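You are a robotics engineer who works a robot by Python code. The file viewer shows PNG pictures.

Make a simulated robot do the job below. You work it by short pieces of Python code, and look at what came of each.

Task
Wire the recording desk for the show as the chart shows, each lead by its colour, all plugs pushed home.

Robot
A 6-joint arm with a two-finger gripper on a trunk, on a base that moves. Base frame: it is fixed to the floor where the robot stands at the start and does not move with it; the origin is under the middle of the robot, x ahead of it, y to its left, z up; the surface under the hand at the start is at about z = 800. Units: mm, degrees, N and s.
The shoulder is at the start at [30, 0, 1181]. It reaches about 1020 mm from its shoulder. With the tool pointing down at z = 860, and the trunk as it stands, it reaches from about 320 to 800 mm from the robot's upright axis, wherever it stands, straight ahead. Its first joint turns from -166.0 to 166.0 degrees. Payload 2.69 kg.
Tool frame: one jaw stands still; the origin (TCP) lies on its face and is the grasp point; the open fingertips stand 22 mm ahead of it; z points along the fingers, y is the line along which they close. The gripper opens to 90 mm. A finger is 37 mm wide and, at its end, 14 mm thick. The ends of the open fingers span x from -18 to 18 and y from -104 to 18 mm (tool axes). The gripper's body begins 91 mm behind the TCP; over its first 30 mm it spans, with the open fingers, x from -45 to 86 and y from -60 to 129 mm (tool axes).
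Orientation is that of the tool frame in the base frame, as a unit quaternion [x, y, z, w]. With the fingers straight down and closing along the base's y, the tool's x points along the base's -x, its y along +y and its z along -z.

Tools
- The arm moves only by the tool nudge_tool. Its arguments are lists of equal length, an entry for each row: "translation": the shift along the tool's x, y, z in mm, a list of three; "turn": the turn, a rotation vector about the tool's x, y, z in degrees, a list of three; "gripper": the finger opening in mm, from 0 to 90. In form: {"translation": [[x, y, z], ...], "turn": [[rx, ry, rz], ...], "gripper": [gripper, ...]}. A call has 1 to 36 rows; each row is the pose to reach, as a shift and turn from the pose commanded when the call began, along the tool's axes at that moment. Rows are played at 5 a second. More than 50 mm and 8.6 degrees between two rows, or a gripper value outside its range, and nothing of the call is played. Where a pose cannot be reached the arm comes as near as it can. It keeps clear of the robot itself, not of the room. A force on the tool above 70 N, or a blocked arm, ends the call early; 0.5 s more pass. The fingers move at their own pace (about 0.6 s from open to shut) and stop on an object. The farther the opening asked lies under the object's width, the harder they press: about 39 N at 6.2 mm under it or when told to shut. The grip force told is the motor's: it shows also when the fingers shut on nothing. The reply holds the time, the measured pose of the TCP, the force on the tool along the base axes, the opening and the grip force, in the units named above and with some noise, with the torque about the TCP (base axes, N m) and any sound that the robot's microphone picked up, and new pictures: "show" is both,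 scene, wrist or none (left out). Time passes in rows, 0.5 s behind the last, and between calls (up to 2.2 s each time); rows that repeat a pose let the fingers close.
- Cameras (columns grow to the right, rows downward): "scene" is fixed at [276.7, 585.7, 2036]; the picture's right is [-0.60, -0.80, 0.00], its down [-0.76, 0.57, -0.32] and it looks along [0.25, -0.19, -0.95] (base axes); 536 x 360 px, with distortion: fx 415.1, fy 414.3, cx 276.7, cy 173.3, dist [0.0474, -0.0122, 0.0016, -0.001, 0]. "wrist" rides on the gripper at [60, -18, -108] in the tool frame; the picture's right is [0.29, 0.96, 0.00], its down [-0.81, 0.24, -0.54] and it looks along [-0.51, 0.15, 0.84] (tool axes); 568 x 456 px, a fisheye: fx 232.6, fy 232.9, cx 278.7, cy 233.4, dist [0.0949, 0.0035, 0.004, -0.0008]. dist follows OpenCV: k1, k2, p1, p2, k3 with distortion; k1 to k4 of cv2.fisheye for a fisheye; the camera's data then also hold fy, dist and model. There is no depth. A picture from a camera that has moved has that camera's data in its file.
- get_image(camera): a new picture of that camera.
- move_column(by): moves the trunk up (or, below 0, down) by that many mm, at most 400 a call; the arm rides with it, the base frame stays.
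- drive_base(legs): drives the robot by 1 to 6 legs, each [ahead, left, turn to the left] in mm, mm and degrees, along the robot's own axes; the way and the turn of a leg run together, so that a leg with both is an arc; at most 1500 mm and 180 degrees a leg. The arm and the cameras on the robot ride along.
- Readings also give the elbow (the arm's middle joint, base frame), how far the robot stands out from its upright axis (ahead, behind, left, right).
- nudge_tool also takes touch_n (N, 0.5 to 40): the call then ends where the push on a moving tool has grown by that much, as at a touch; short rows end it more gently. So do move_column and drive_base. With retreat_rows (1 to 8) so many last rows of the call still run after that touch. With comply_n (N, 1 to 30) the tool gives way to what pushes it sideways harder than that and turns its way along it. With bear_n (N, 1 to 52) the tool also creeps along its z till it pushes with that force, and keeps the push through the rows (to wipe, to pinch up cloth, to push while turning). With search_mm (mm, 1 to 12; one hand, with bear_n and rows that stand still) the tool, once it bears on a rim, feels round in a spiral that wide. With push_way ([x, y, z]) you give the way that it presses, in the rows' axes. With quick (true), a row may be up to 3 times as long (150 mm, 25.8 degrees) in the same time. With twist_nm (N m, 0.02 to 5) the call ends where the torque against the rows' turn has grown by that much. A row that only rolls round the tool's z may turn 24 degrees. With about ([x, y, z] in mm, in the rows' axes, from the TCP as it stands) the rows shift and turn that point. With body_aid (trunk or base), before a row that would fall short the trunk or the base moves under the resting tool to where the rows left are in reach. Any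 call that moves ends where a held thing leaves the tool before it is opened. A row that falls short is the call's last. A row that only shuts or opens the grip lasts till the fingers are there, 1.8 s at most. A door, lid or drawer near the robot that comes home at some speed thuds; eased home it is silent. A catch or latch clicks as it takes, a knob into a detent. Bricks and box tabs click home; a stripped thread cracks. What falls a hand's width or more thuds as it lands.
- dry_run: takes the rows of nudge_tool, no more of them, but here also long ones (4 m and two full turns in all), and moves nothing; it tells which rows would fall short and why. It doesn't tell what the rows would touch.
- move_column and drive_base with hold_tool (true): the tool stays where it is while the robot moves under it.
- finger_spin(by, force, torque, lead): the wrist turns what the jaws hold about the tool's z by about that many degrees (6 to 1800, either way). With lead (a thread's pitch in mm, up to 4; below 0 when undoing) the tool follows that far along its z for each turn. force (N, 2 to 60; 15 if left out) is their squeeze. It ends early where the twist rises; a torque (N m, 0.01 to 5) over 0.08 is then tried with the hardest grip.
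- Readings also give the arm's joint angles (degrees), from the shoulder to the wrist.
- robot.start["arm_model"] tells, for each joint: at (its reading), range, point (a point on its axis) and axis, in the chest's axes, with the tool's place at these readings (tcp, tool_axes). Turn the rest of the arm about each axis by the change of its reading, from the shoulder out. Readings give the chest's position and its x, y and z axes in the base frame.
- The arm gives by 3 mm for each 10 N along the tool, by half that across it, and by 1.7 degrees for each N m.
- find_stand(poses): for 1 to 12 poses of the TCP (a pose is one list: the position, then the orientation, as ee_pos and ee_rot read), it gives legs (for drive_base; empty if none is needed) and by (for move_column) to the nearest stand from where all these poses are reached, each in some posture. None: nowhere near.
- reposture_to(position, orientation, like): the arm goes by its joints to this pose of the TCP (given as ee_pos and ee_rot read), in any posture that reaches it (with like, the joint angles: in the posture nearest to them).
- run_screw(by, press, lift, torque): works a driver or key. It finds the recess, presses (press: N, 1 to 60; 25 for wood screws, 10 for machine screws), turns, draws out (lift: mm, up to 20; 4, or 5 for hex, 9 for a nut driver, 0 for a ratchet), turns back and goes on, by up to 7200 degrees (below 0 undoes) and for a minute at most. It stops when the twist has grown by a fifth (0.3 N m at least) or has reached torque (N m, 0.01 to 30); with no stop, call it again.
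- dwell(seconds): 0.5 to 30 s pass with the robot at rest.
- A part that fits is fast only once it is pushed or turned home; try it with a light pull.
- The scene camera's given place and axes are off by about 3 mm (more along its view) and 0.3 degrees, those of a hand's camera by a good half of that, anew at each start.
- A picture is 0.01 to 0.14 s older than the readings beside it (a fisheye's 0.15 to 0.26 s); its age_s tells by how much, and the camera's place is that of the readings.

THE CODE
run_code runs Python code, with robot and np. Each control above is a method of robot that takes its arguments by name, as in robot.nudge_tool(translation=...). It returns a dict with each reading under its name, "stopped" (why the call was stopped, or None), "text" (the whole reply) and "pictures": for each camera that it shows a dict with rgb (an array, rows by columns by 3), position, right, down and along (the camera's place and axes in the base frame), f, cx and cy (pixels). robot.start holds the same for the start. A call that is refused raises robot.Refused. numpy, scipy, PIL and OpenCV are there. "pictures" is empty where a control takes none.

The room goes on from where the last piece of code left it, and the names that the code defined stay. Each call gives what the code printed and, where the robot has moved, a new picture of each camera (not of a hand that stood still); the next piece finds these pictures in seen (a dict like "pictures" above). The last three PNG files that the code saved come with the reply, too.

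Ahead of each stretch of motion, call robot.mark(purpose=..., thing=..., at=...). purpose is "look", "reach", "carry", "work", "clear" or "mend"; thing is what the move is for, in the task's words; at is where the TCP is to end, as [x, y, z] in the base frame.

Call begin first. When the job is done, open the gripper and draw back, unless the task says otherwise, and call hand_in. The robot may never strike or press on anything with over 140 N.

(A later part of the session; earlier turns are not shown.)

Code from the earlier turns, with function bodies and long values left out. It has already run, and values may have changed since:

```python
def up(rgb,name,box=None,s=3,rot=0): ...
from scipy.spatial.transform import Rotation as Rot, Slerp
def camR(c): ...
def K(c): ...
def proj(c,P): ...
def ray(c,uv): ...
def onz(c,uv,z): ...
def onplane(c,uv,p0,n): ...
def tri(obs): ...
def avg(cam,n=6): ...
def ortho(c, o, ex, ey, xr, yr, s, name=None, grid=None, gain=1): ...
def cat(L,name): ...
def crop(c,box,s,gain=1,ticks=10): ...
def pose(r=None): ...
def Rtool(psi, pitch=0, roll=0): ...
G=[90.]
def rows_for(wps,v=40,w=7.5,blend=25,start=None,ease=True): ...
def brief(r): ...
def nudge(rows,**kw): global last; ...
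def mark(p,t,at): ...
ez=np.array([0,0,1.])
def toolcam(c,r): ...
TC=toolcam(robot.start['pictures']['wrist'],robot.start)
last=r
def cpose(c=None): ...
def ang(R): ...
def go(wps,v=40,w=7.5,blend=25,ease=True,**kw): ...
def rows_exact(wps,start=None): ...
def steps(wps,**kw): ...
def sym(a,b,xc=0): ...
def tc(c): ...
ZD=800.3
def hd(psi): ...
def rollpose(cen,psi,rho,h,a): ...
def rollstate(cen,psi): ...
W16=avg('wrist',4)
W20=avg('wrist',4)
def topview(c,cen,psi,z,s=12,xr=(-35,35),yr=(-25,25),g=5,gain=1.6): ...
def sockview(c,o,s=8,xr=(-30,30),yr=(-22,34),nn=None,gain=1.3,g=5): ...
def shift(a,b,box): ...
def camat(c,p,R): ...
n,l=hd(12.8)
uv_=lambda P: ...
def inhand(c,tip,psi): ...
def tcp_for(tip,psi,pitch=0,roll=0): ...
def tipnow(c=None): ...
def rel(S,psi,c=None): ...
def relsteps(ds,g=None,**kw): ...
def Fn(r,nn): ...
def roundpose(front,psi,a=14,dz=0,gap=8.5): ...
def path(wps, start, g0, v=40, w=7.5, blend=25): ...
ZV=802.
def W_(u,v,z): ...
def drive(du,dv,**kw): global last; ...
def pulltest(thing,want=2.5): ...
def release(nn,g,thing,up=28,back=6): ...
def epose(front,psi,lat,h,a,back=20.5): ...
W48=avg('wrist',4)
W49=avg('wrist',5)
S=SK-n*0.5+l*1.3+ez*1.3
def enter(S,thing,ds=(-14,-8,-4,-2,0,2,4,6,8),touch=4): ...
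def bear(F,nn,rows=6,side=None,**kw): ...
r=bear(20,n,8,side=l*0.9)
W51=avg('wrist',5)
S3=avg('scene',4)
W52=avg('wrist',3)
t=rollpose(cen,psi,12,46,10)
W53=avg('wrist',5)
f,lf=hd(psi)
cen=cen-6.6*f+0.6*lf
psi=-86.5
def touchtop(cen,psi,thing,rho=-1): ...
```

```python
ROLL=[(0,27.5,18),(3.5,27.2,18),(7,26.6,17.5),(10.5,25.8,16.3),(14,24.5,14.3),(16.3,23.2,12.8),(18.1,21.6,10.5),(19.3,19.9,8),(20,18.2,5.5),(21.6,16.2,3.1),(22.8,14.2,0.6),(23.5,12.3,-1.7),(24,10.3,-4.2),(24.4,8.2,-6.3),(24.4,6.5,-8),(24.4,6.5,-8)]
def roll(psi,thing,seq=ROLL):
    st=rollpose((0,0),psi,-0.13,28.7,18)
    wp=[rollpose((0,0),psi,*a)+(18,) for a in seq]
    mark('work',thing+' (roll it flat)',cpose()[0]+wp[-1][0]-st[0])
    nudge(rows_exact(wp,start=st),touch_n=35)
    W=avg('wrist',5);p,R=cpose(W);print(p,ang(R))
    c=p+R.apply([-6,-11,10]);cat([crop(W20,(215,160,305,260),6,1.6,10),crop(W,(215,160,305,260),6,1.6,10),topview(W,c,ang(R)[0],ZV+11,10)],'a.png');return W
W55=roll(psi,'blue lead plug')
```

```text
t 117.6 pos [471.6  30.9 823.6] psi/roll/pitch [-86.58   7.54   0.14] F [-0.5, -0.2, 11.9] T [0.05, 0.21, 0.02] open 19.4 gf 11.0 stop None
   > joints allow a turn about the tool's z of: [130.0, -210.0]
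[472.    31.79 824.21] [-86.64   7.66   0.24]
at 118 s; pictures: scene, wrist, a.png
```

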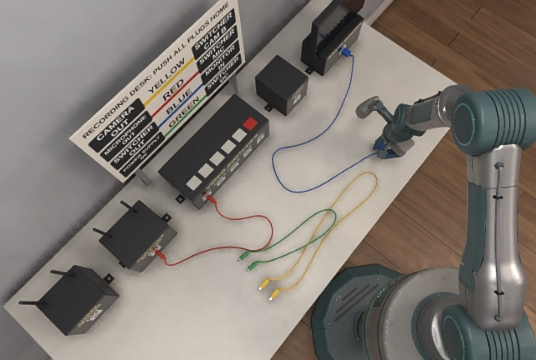

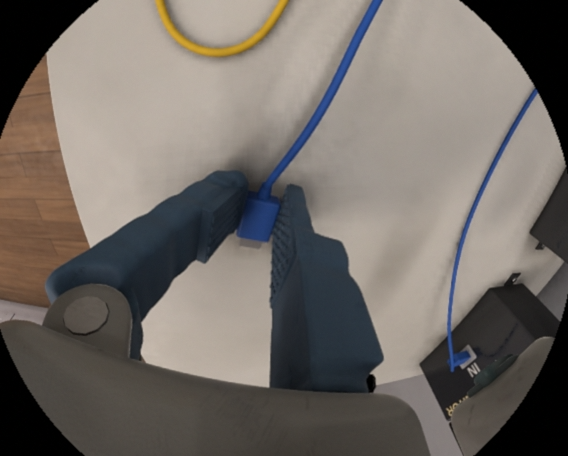

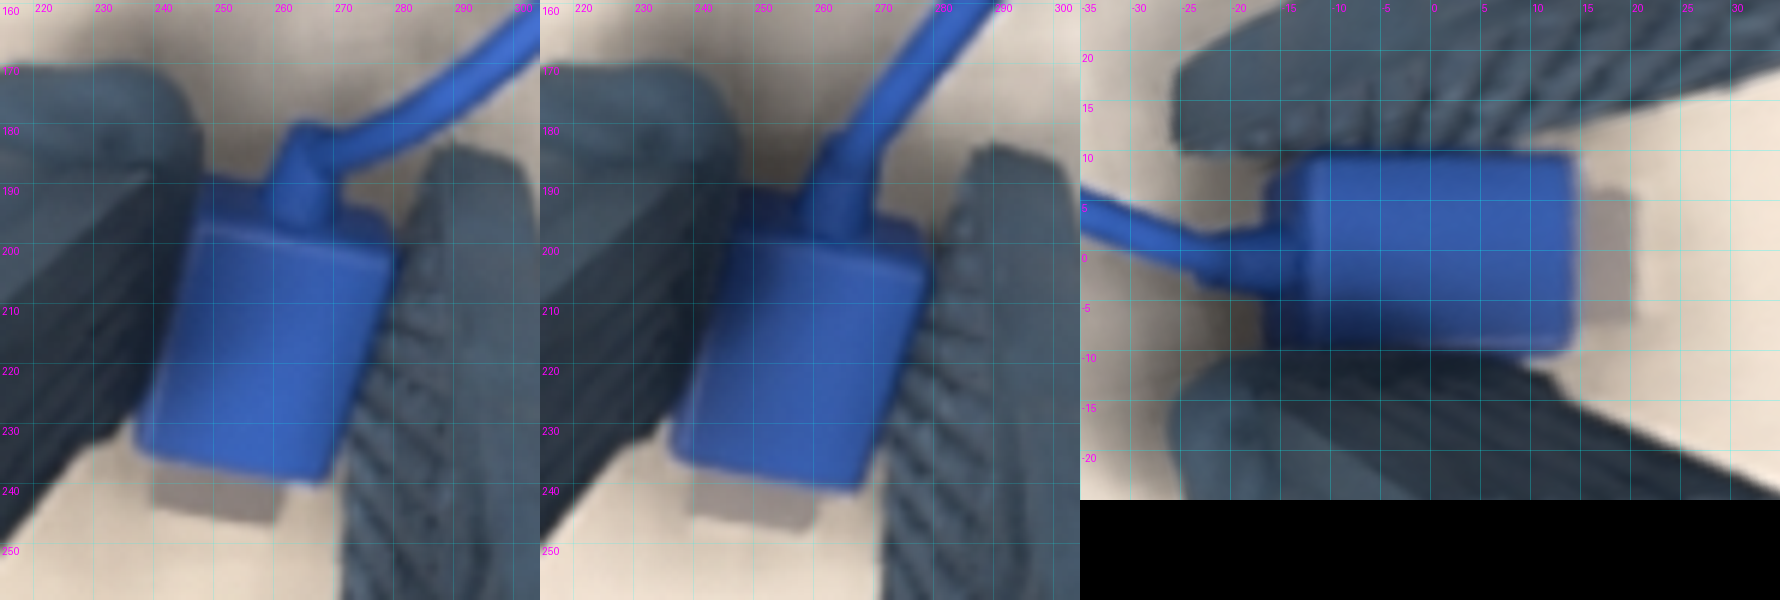

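```python
def flat_tip(px,a=7.6):
    RPq=Rtool(0,0,a).inv();upT=RPq.apply(ez)
    return onplane(TC,px,-upT*13.75,upT)-upT*2.25,RPq
tipT,RP=flat_tip((249.3,246.7));print(tipT)
p,R=cpose();mark('reach','blue lead plug',p);steps([(p,None,10)])
SK=W_(763,213.5,846)
pre=tcp_for(SK-n*20+ez*3,12.8)
p,R=cpose()
wp=[(p+ez*45+n*15+l*10,None,None),tcp_for(W_(690,190,860),5)+(None,),pre+(None,)]
mark('carry','blue lead plug to SWITCHER OUT',pre[0])
go(wp,v=34)
W56=avg('wrist',5)
cat([crop(W56,(200,160,320,320),6,1.6,20),sockview(W56,SK,12,(-30,30),(-45,35))],'a.png');print(rel(SK,12.8))
```

```text
[-28.21 -11.67  14.58]
t 118.2 pos [471.5  30.7 823.5] psi/roll/pitch [-86.53   7.63  -0.26] F [-0.5, 1.4, 11.6] T [-0.02, 0.06, -0.04] open 19.1 gf 37.8 stop None
   > mean force: [-0.17, 1.07, 12.36]
   > joints allow a turn about the tool's z of: [130.0, -210.0]
   cam-pose [470.07  31.78 823.24] [-86.87   7.82  -0.3 ]
t 122.7 pos [646.9 375.1 857.9] psi/roll/pitch [12.89  7.63 -0.06] F [0.0, -0.4, 0.9] T [0.02, 0.0, 0.0] open 19.1 gf 37.7 stop None
   > joints allow a turn about the tool's z of: [190.0, -150.0]
   cam-pose [646.78 376.21 858.95] [12.86  7.75  0.04]
[-20.72   0.5   -3.06]
at 123 s; pictures: scene, wrist, a.png
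```

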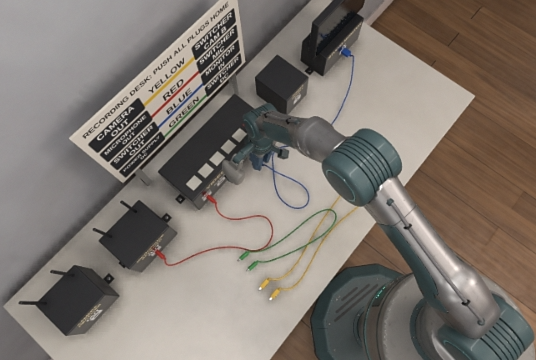

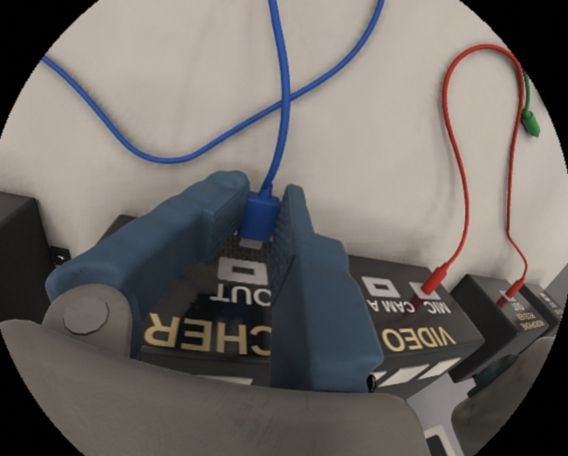

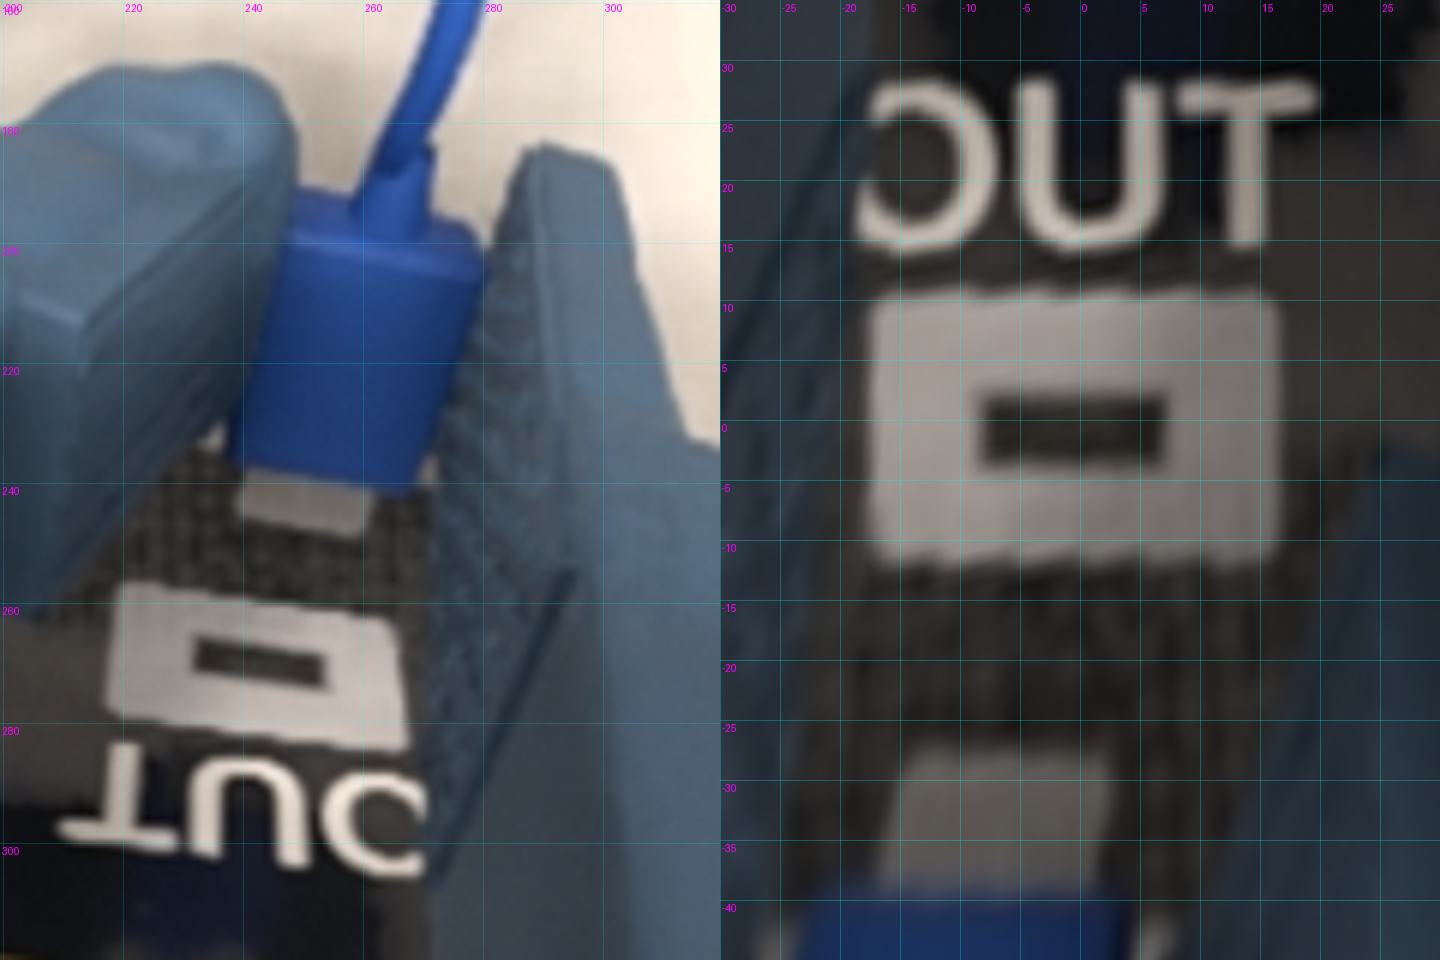

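```python
S=SK+l*0.2-ez*0.5+n*0.3
e,W57=enter(S,'blue lead plug into SWITCHER OUT')
```

```text
t 124.4 pos [665.  380.5 861.9] psi/roll/pitch [12.9   7.61  0.05] F [-0.6, 0.2, 1.7] T [0.02, 0.0, 0.03] open 19.1 gf 37.0 stop stopped in row 5: the force on the tool changed by as much as was asked; the commanded pose now lies on the row's line, as far along as the tool got
   > joints allow a turn about the tool's z of: [180.0, -150.0]
   > stopped in row 5: the force on the tool changed by as much as was asked; the commanded pose now lies on the row's line, as far along as the tool got
   cam-pose [665.99 379.98 863.04] [12.84  7.66  0.18]
rel [-1.41 -0.33  1.62]
at 124 s; pictures: scene, wrist, a.png
```

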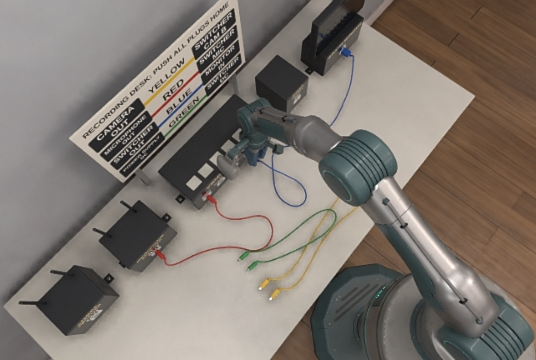

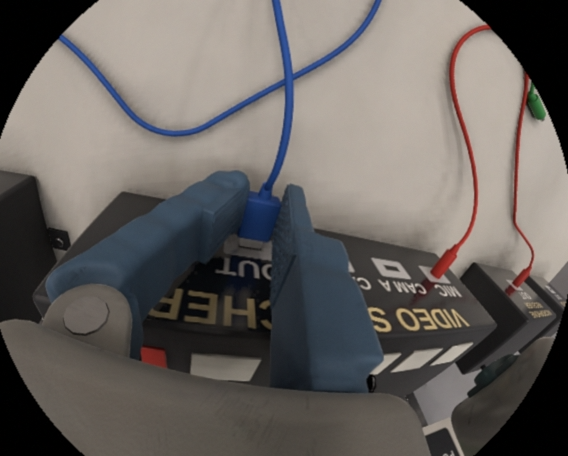

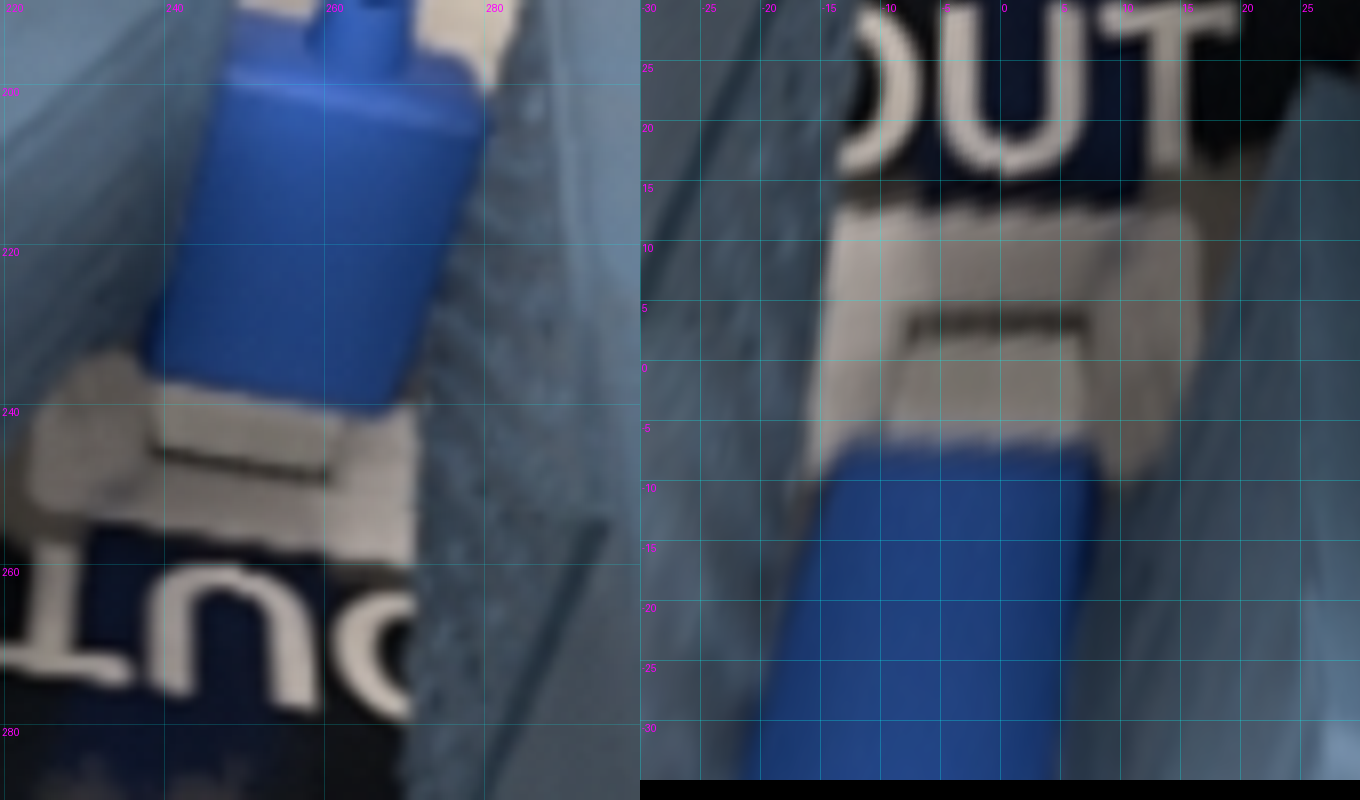

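```python
c=ez*0.7-l*0.2
mark('work','blue lead plug into SWITCHER OUT',cpose()[0]+c+n*10)
relsteps([c]+[c+n*d for d in(1.5,3,4.5,6)],touch_n=10);e=rel(S,12.8);print(e)
if e[0]>1.5:
    r=bear(24,n,6);print(rel(S,12.8))
W58=avg('wrist',5)
cat([crop(W58,(220,190,300,290),8,1.8,20),sockview(W58,S,12,(-30,30),(-35,30),gain=1.8)],'a.png')
if 'snap' in last['text']: pulltest('blue lead plug')
```

```text
t 125.7 pos [667.4 380.8 861.7] psi/roll/pitch [12.98  7.45 -0.54] F [-6.8, -0.3, -0.7] T [-0.02, 0.17, -0.03] open 19.1 gf 38.1 stop None
   > joints allow a turn about the tool's z of: [180.0, -150.0]
   cam-pose [668.13 380.71 863.36] [12.75  7.65 -0.38]
[ 0.68 -0.1   1.67]
at 126 s; pictures: scene, wrist, a.png
```

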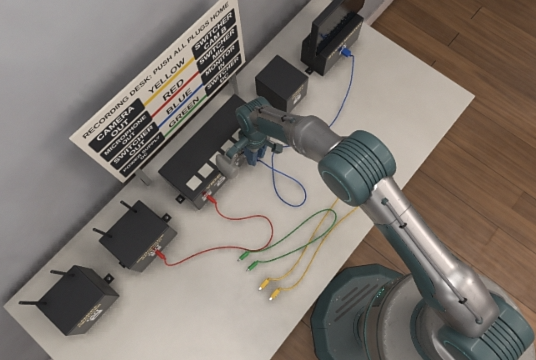

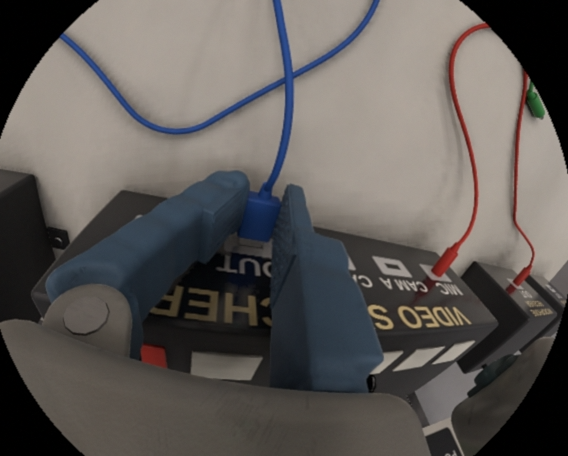

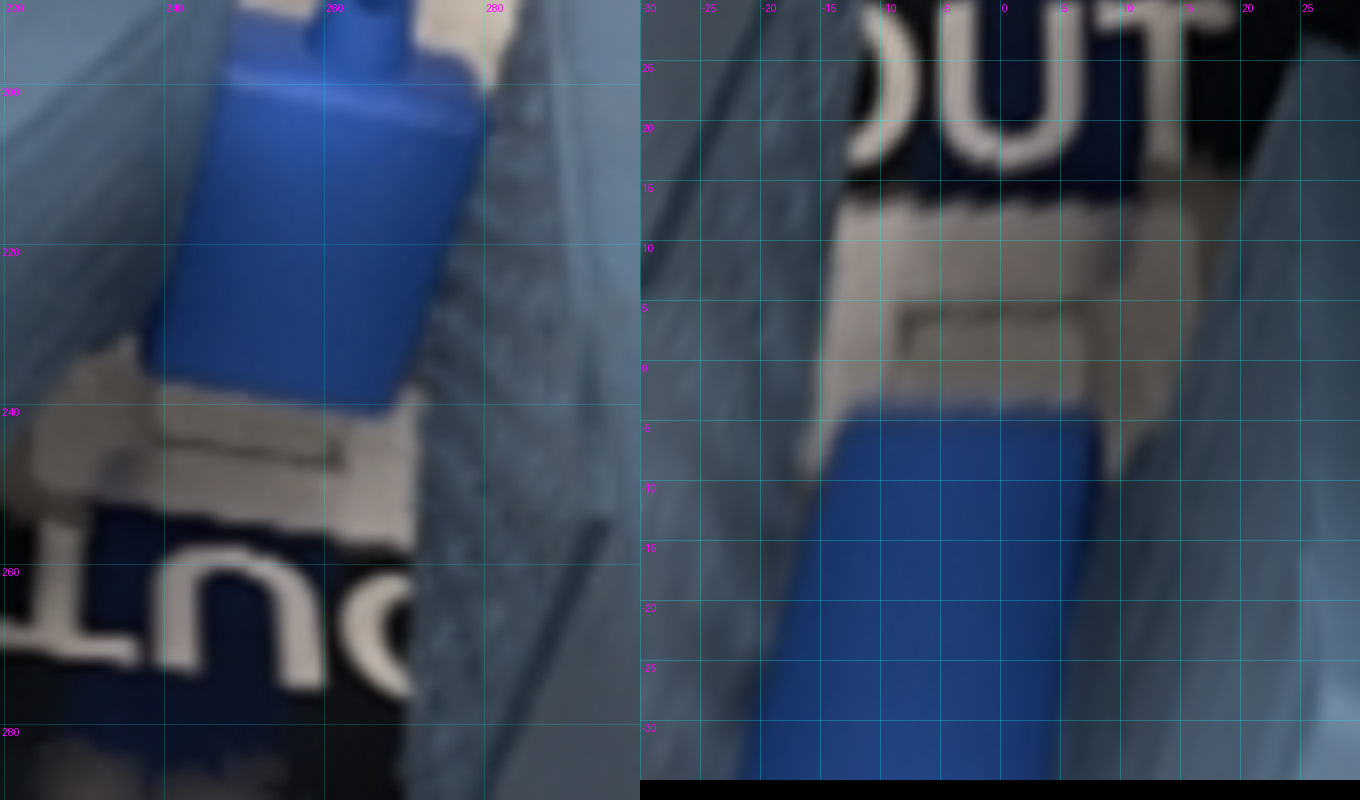

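```python
r=bear(24,n,6,side=l*0.3-ez*0.2);print(rel(S,12.8))
W58=avg('wrist',5)
cat([crop(W58,(220,190,300,290),8,1.8,20),sockview(W58,S,12,(-30,30),(-35,30),gain=1.8)],'a.png')
if 'snap' in last['text']: pulltest('blue lead plug')
S3=avg('scene',4)
ortho(S3,[0,0,805],-l,n,(-950,450),(320,920),1.2,'b.png',50)
```

```text
t 127.1 pos [674.9 382.2 863.3] psi/roll/pitch [12.8   7.41 -1.25] F [-25.9, -4.1, 5.0] T [-0.08, 0.26, -0.11] open 19.1 gf 37.9 stop None
   > mean force: [-15.29, -1.98, 2.07]
   > joints allow a turn about the tool's z of: [180.0, -150.0]
   > heard: snap
   cam-pose [674.49 383.81 861.93] [12.57  7.53 -1.24]
[ 7.31  1.45 -0.16]
t 128.0 pos [674.7 382.1 862.9] psi/roll/pitch [13.1   7.32 -0.43] F [-4.5, -1.0, -0.2] T [-0.04, 0.1, -0.02] open 19.1 gf 37.8 stop None
   > mean force: [-5.23, -1.1, 0.78]
   > joints allow a turn about the tool's z of: [180.0, -150.0]
   cam-pose [674.55 383.25 861.87] [12.8   7.42 -0.34]
t 128.7 pos [674.2 382.6 862.4] psi/roll/pitch [12.99  7.16 -0.11] F [6.9, -0.7, -3.9] T [-0.04, -0.01, 0.07] open 19.1 gf 37.9 stop None
   > mean force: [5.62, -1.22, -2.85]
   > joints allow a turn about the tool's z of: [180.0, -150.0]
   cam-pose [672.87 384.01 861.59] [12.74  7.41  0.07]
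pull 5.210050204101516 k 2.5 label shift px [-0.28  0.56]
at 129 s; pictures: scene, wrist, a.png, b.png
```

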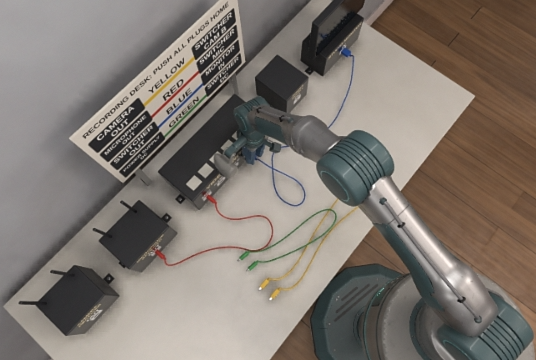

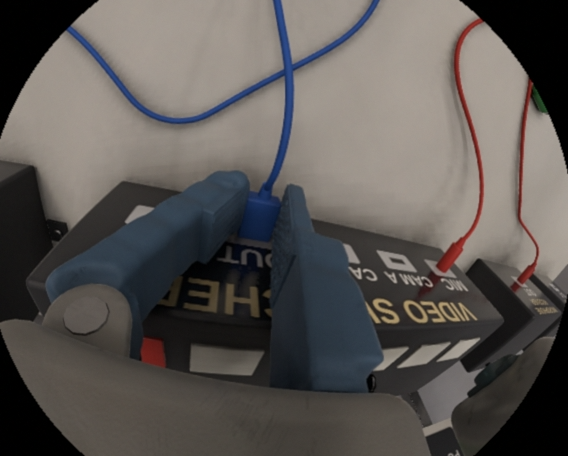

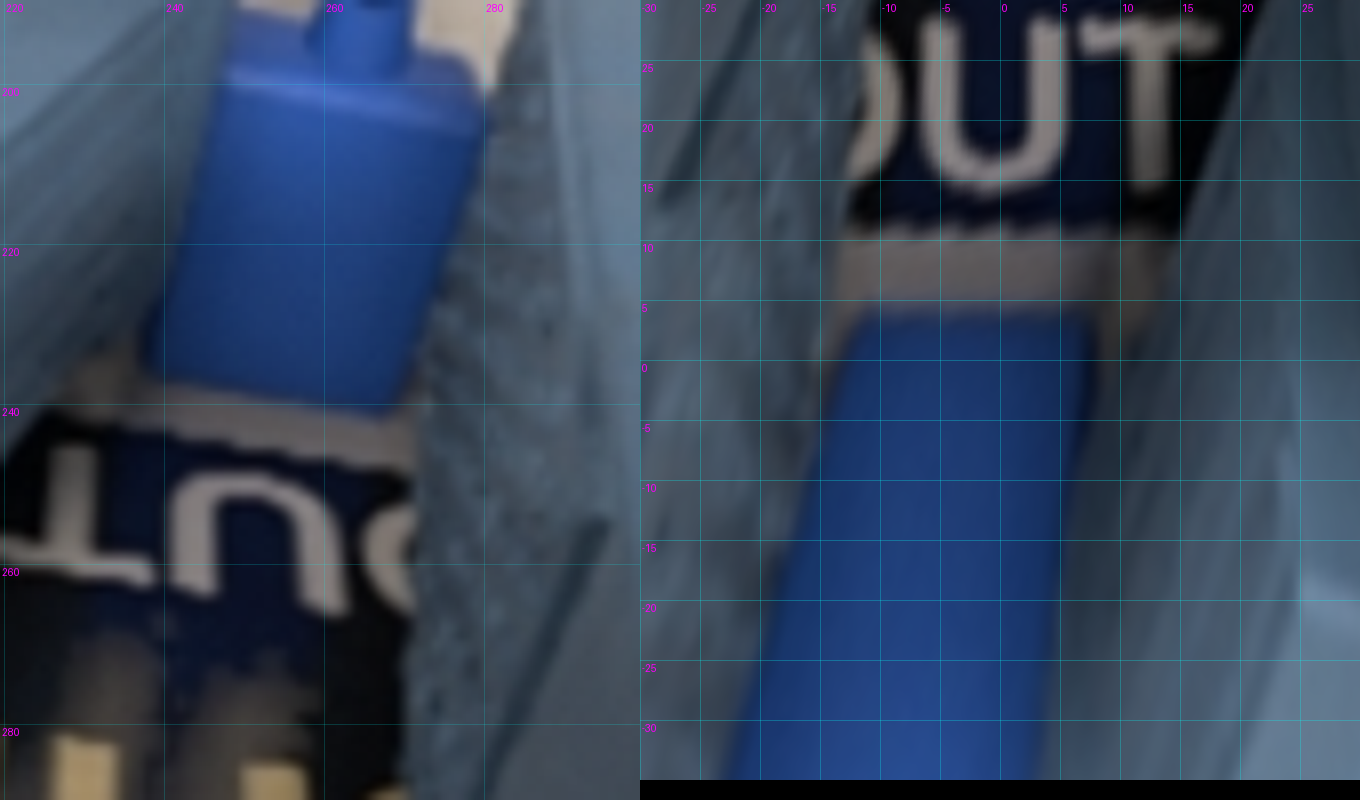

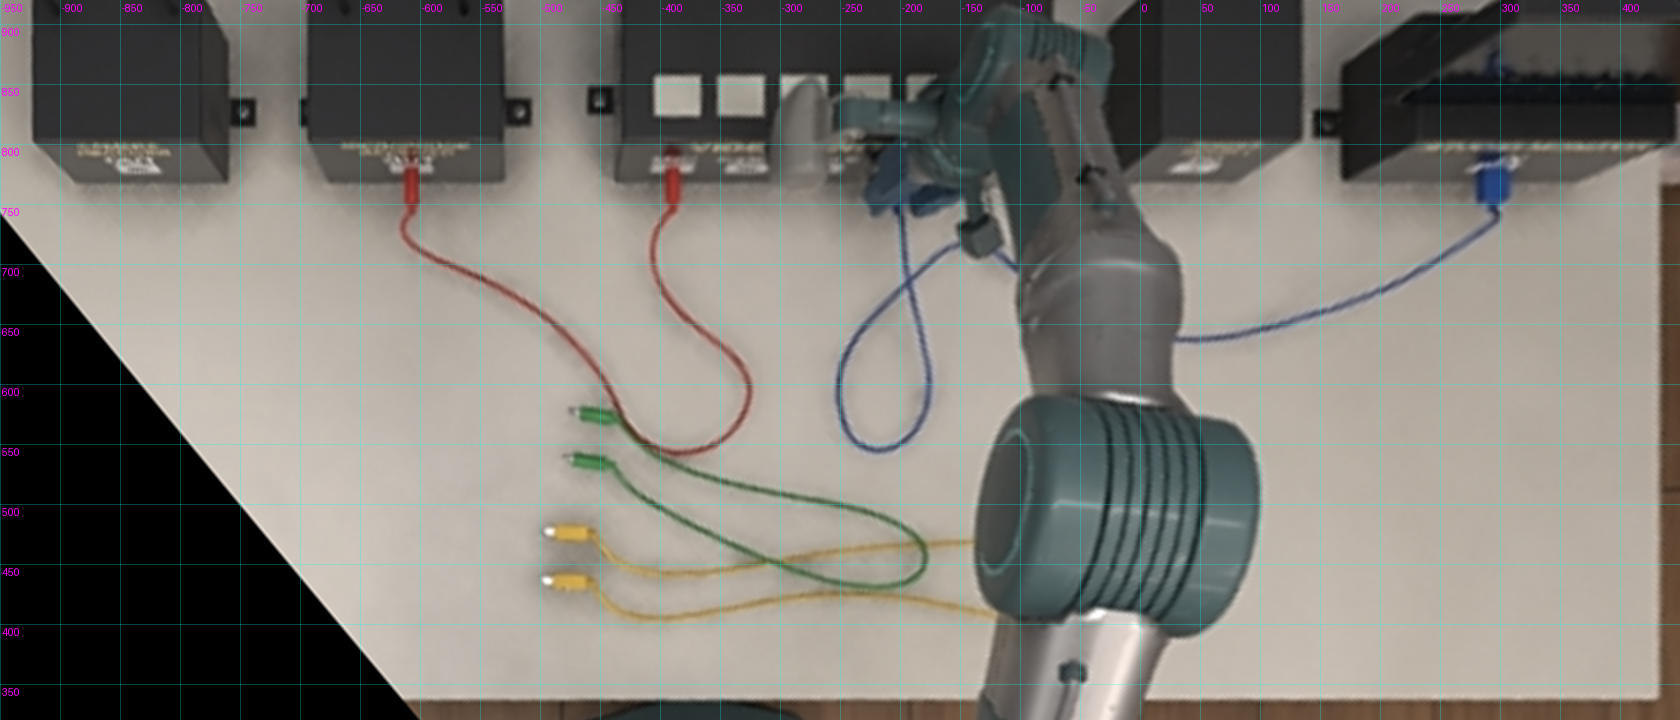

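```python
steps(release(n,28,'blue lead plug'))
W59=avg('wrist',3)
fr,ps=W_(572,466,0),95
t=epose(fr,ps,7,28,16)
mark('reach','green lead plug',t[0])
go([(W_(690,250,900),None,None),(t[0]+ez*25-l*20,t[1],15),t+(15,)],v=40,w=8,blend=20)
W60=avg('wrist',5)
cat([crop(W59,(200,160,320,300),5,1.6,20),topview(W60,fr,ps,ZV+6,9,(-70,35),(-50,55))],'a.png')
ortho(W49,[0,0,ZV+4],-l,n,(-500,-390),(540,640),9,'b.png',10,1.3)
```

```text
t 130.2 pos [666.8 383.  890.1] psi/roll/pitch [13.    7.15  0.01] F [-0.7, 0.7, -0.1] T [0.02, -0.01, -0.02] open 28.5 gf 0.1 stop None
   > joints allow a turn about the tool's z of: [180.0, -150.0]
   cam-pose [665.89 384.77 889.18] [12.78  7.37  0.09]
t 133.6 pos [455.8 559.4 849.7] psi/roll/pitch [95.4  16.45 -0.04] F [-0.3, 0.6, 0.1] T [0.02, 0.01, 0.0] open 14.1 gf 0.1 stop None
   > joints allow a turn about the tool's z of: [240.0, -90.0]
   cam-pose [454.77 559.66 850.41] [95.19 16.59 -0.05]
at 134 s; pictures: scene, wrist, a.png, b.png
```

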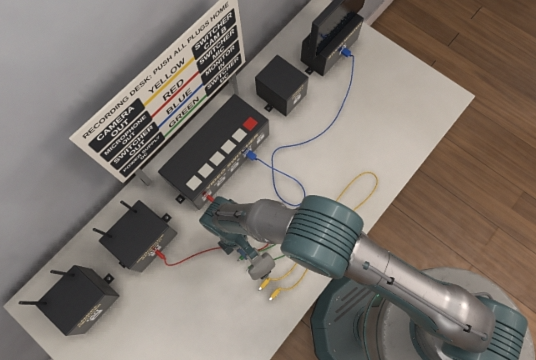

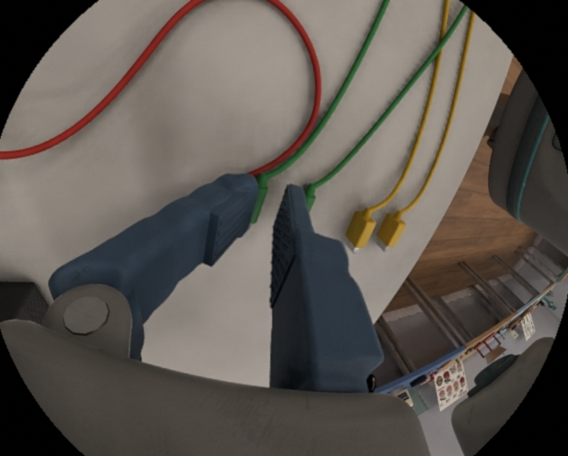

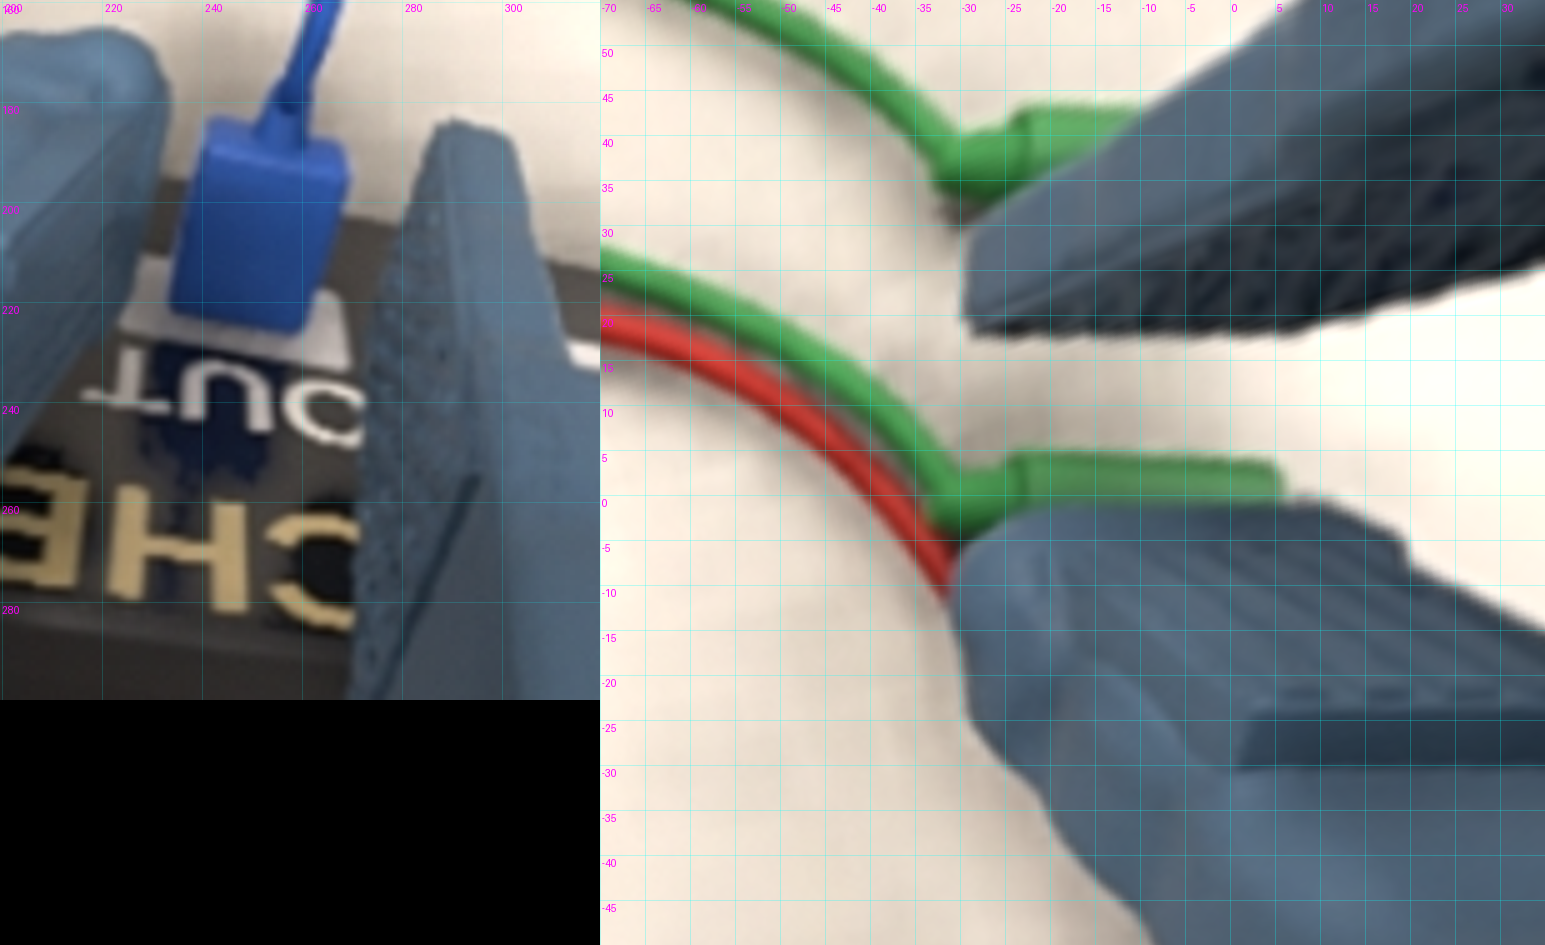

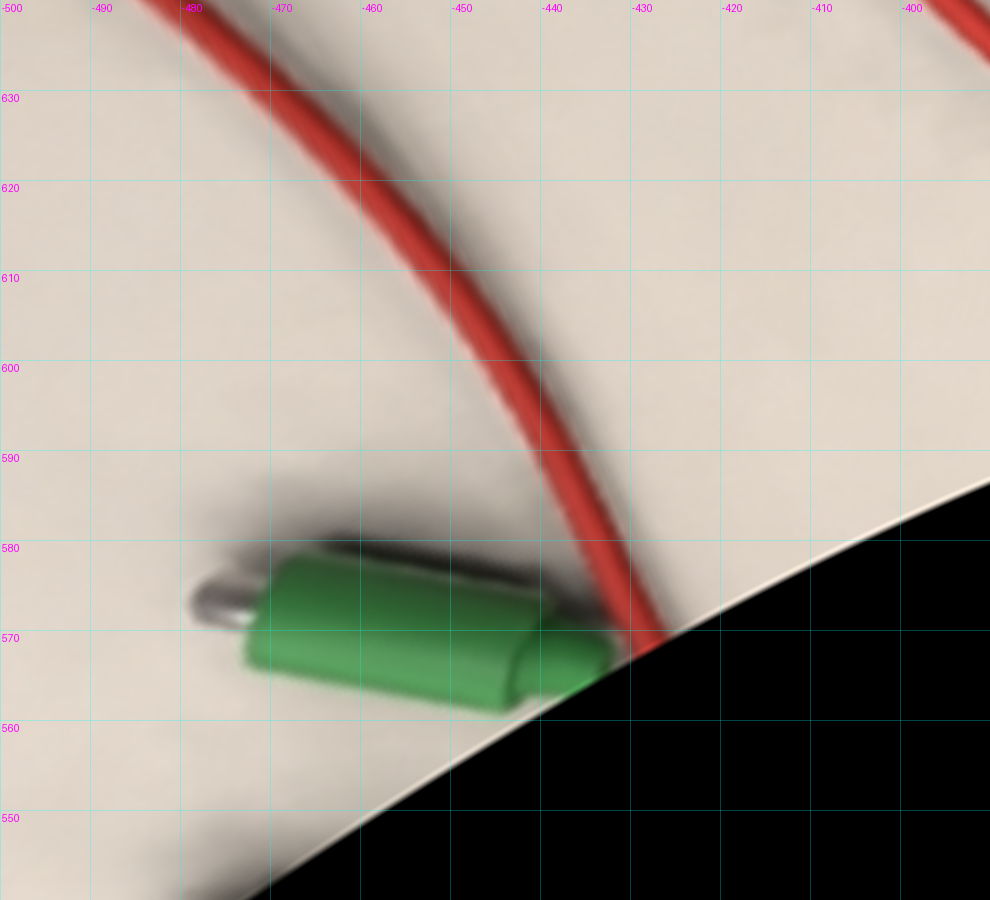

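```python
f,lf=hd(ps);fr=fr+3.2*f-2.2*lf;ps=92.4;f,lf=hd(ps)
wp=[epose(fr,ps,10.5,h,a,b)+(14,) for h,a,b in((20,18,16),(12,20,11),(7,21,10),(4.5,21,10),(3,21,10),(1.5,21,10),(0,21,10),(-1.5,21,10))]
mark('reach','green lead plug',epose(fr,ps,10,0,24)[0])
steps(wp,touch_n=3)
def Eh():
    p,R=cpose();h=(p+R.apply([0,0,22]))[2]-ZD;print('E height',h);return h
Eh()
W61=avg('wrist',4)
topview(W61,fr,ps,ZV+6,10,(-60,25),(-40,25)).save('a.png')
```

```text
t 136.0 pos [455.3 574.7 825.6] psi/roll/pitch [92.69 20.54 -0.17] F [1.0, 0.4, 1.4] T [-0.02, -0.08, 0.02] open 14.1 gf 0.1 stop stopped in row 7: the force on the tool changed by as much as was asked; the commanded pose now lies on the row's line, as far along as the tool got
   > joints allow a turn about the tool's z of: [240.0, -100.0]
   > stopped in row 7: the force on the tool changed by as much as was asked; the commanded pose now lies on the row's line, as far along as the tool got
   cam-pose [454.68 572.93 825.73] [92.36 20.7  -0.16]
E height 4.850652197652607
at 136 s; pictures: scene, wrist, a.png
```

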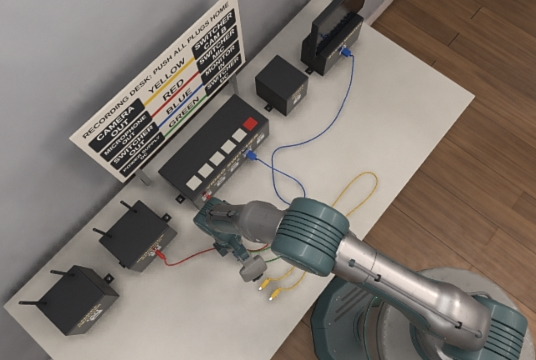

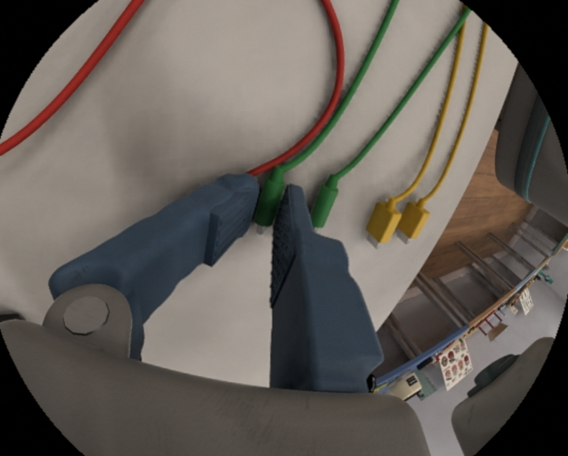

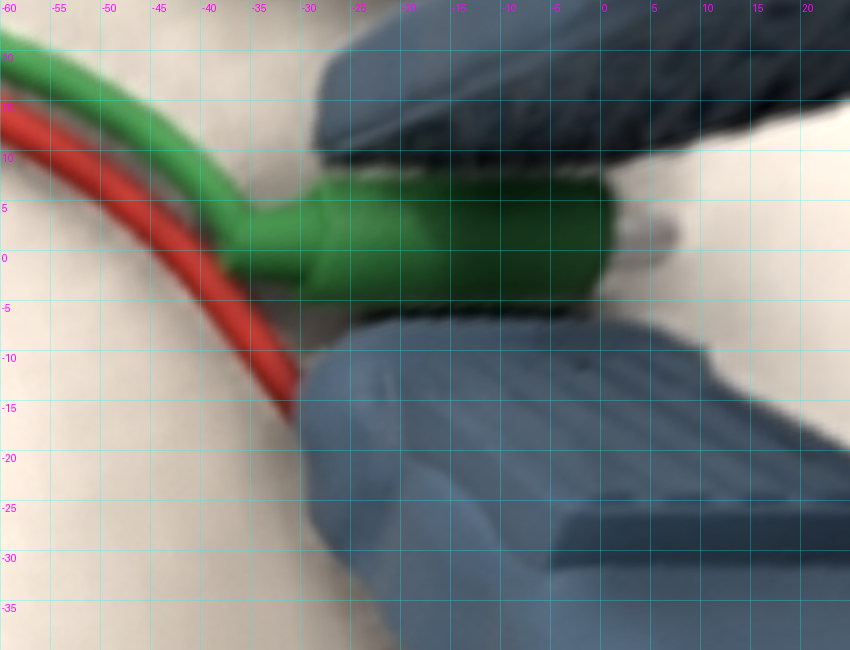

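```python
p,R=cpose()
steps([(p-f*d,None,14) for d in(3.5,7,10.5,12)]+[(p-f*10.5+lf*0.5,None,11)],touch_n=12);Eh()
W62=avg('wrist',4)
cat([crop(W62,(220,160,310,270),6,1.8,20),topview(W62,fr,ps,ZV+6,10,(-60,25),(-40,25))],'a.png')
```

```text
t 137.5 pos [454.7 562.6 824.1] psi/roll/pitch [92.7  20.62 -0.08] F [-0.2, 0.2, -0.2] T [0.0, 0.01, -0.03] open 11.0 gf 0.0 stop None
   > joints allow a turn about the tool's z of: [240.0, -90.0]
   cam-pose [455.32 564.07 825.31] [92.38 20.75 -0.02]
E height 4.438943930320079
at 138 s; pictures: scene, wrist, a.png
```

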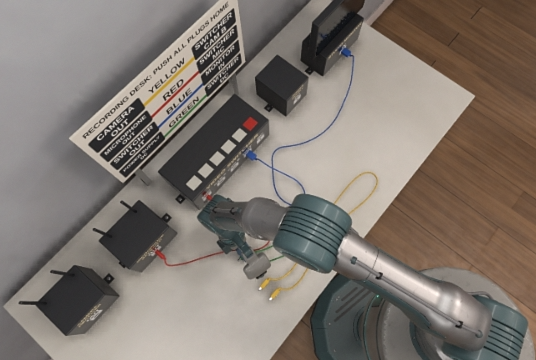

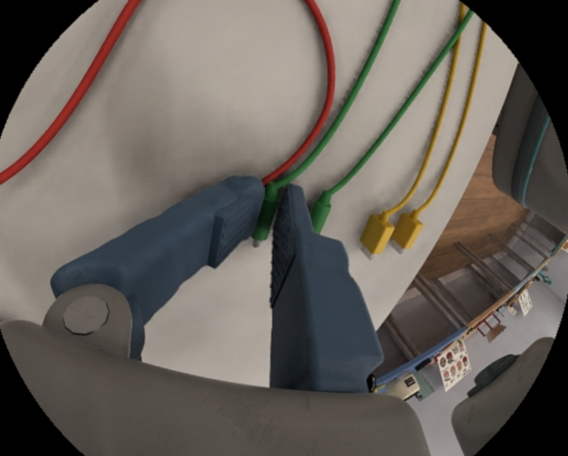

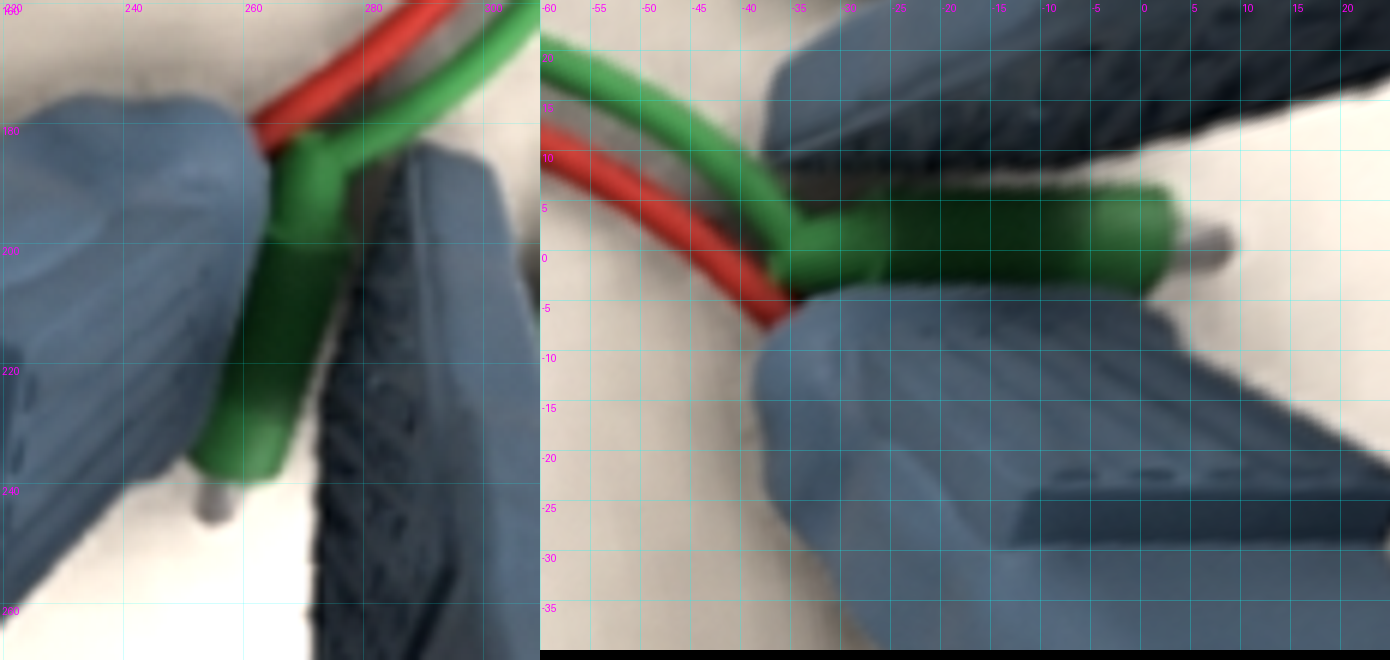

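```python
def sinkgrip(roll=0,g=10,shiftv=0*ez):
    p,R=cpose();R2=Rot.from_rotvec(-R.as_matrix()[:,0]*roll,degrees=True)*R
    q=p+R.apply([0,0,22])-R2.apply([0,0,22])+shiftv
    steps([(q-ez*d,R2,g) for d in(1.2,2.4,3.6,4.8,6,7)],touch_n=7);Eh()
    p,R=cpose();steps([(p-ez*1.2,None,g),(p-ez*1.8,None,0)]);Eh()
    W=avg('wrist',5);cat([crop(X,(220,170,300,270),7,1.8,10) for X in(W48,W)],'a.png');return W
W63=sinkgrip(1.5,11,-f*1)
```

```text
t 139.1 pos [456.7 561.8 824.3] psi/roll/pitch [92.77 22.19  0.21] F [-1.1, 1.5, 4.3] T [0.09, -0.05, 0.05] open 10.5 gf 0.0 stop stopped in row 6: the force on the tool changed by as much as was asked; the commanded pose now lies on the row's line, as far along as the tool got
   > joints allow a turn about the tool's z of: [240.0, -90.0]
   > stopped in row 6: the force on the tool changed by as much as was asked; the commanded pose now lies on the row's line, as far along as the tool got
   cam-pose [456.36 562.61 824.33] [92.61 22.35  0.24]
E height 3.687229332080051
t 140.0 pos [455.4 561.6 821.8] psi/roll/pitch [92.73 22.19  0.04] F [0.7, -0.2, 1.1] T [0.03, -0.02, -0.06] open 0.1 gf 27.2 stop None
   > joints allow a turn about the tool's z of: [240.0, -90.0]
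   cam-pose [455.78 561.91 821.5 ] [92.54 22.35  0.09]
E height 0.8538157096676287
at 140 s; pictures: scene, wrist, a.png
```

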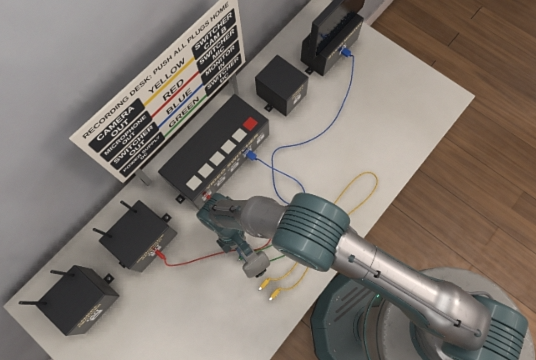

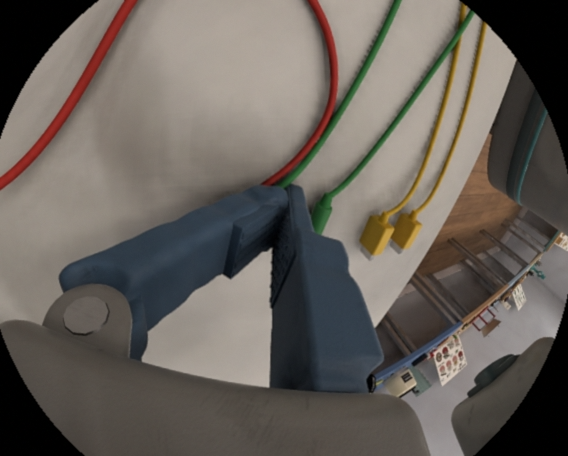

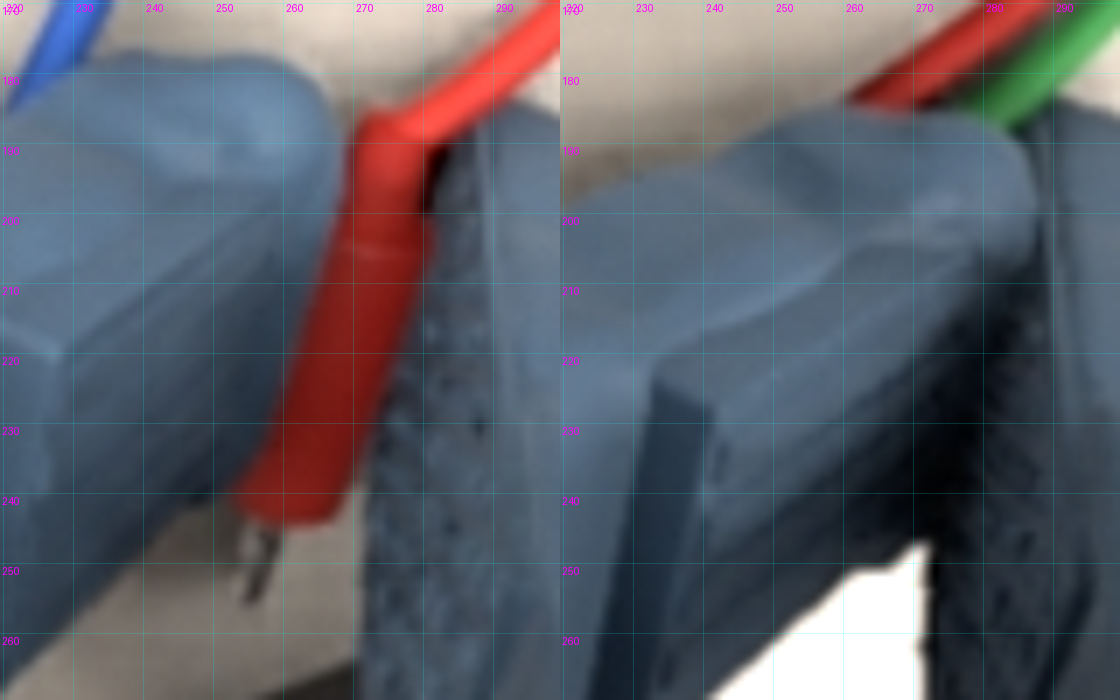

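```python
p,R=cpose()
mark('mend','green lead plug',p+f*16)
steps([(p+ez*5,None,12),(p+ez*5,None,12),(p+ez*5+f*8,None,12),(p+ez*4+f*16,None,12),(p+ez*4+f*16,None,12)])
W64=avg('wrist',4);Eh()
cat([crop(W64,(220,160,310,270),6,1.8,20),topview(W64,fr,ps,ZV+6,10,(-60,25),(-40,25))],'a.png')
```

```text
t 141.2 pos [454.6 576.6 824.7] psi/roll/pitch [92.7  22.35 -0.13] F [-0.4, 0.6, 1.2] T [-0.02, 0.01, 0.01] open 11.9 gf 0.1 stop None
   > joints allow a turn about the tool's z of: [240.0, -100.0]
   cam-pose [454.61 577.4  826.22] [92.52 22.43 -0.08]
E height 5.5795389424878294
at 141 s; pictures: scene, wrist, a.png
```

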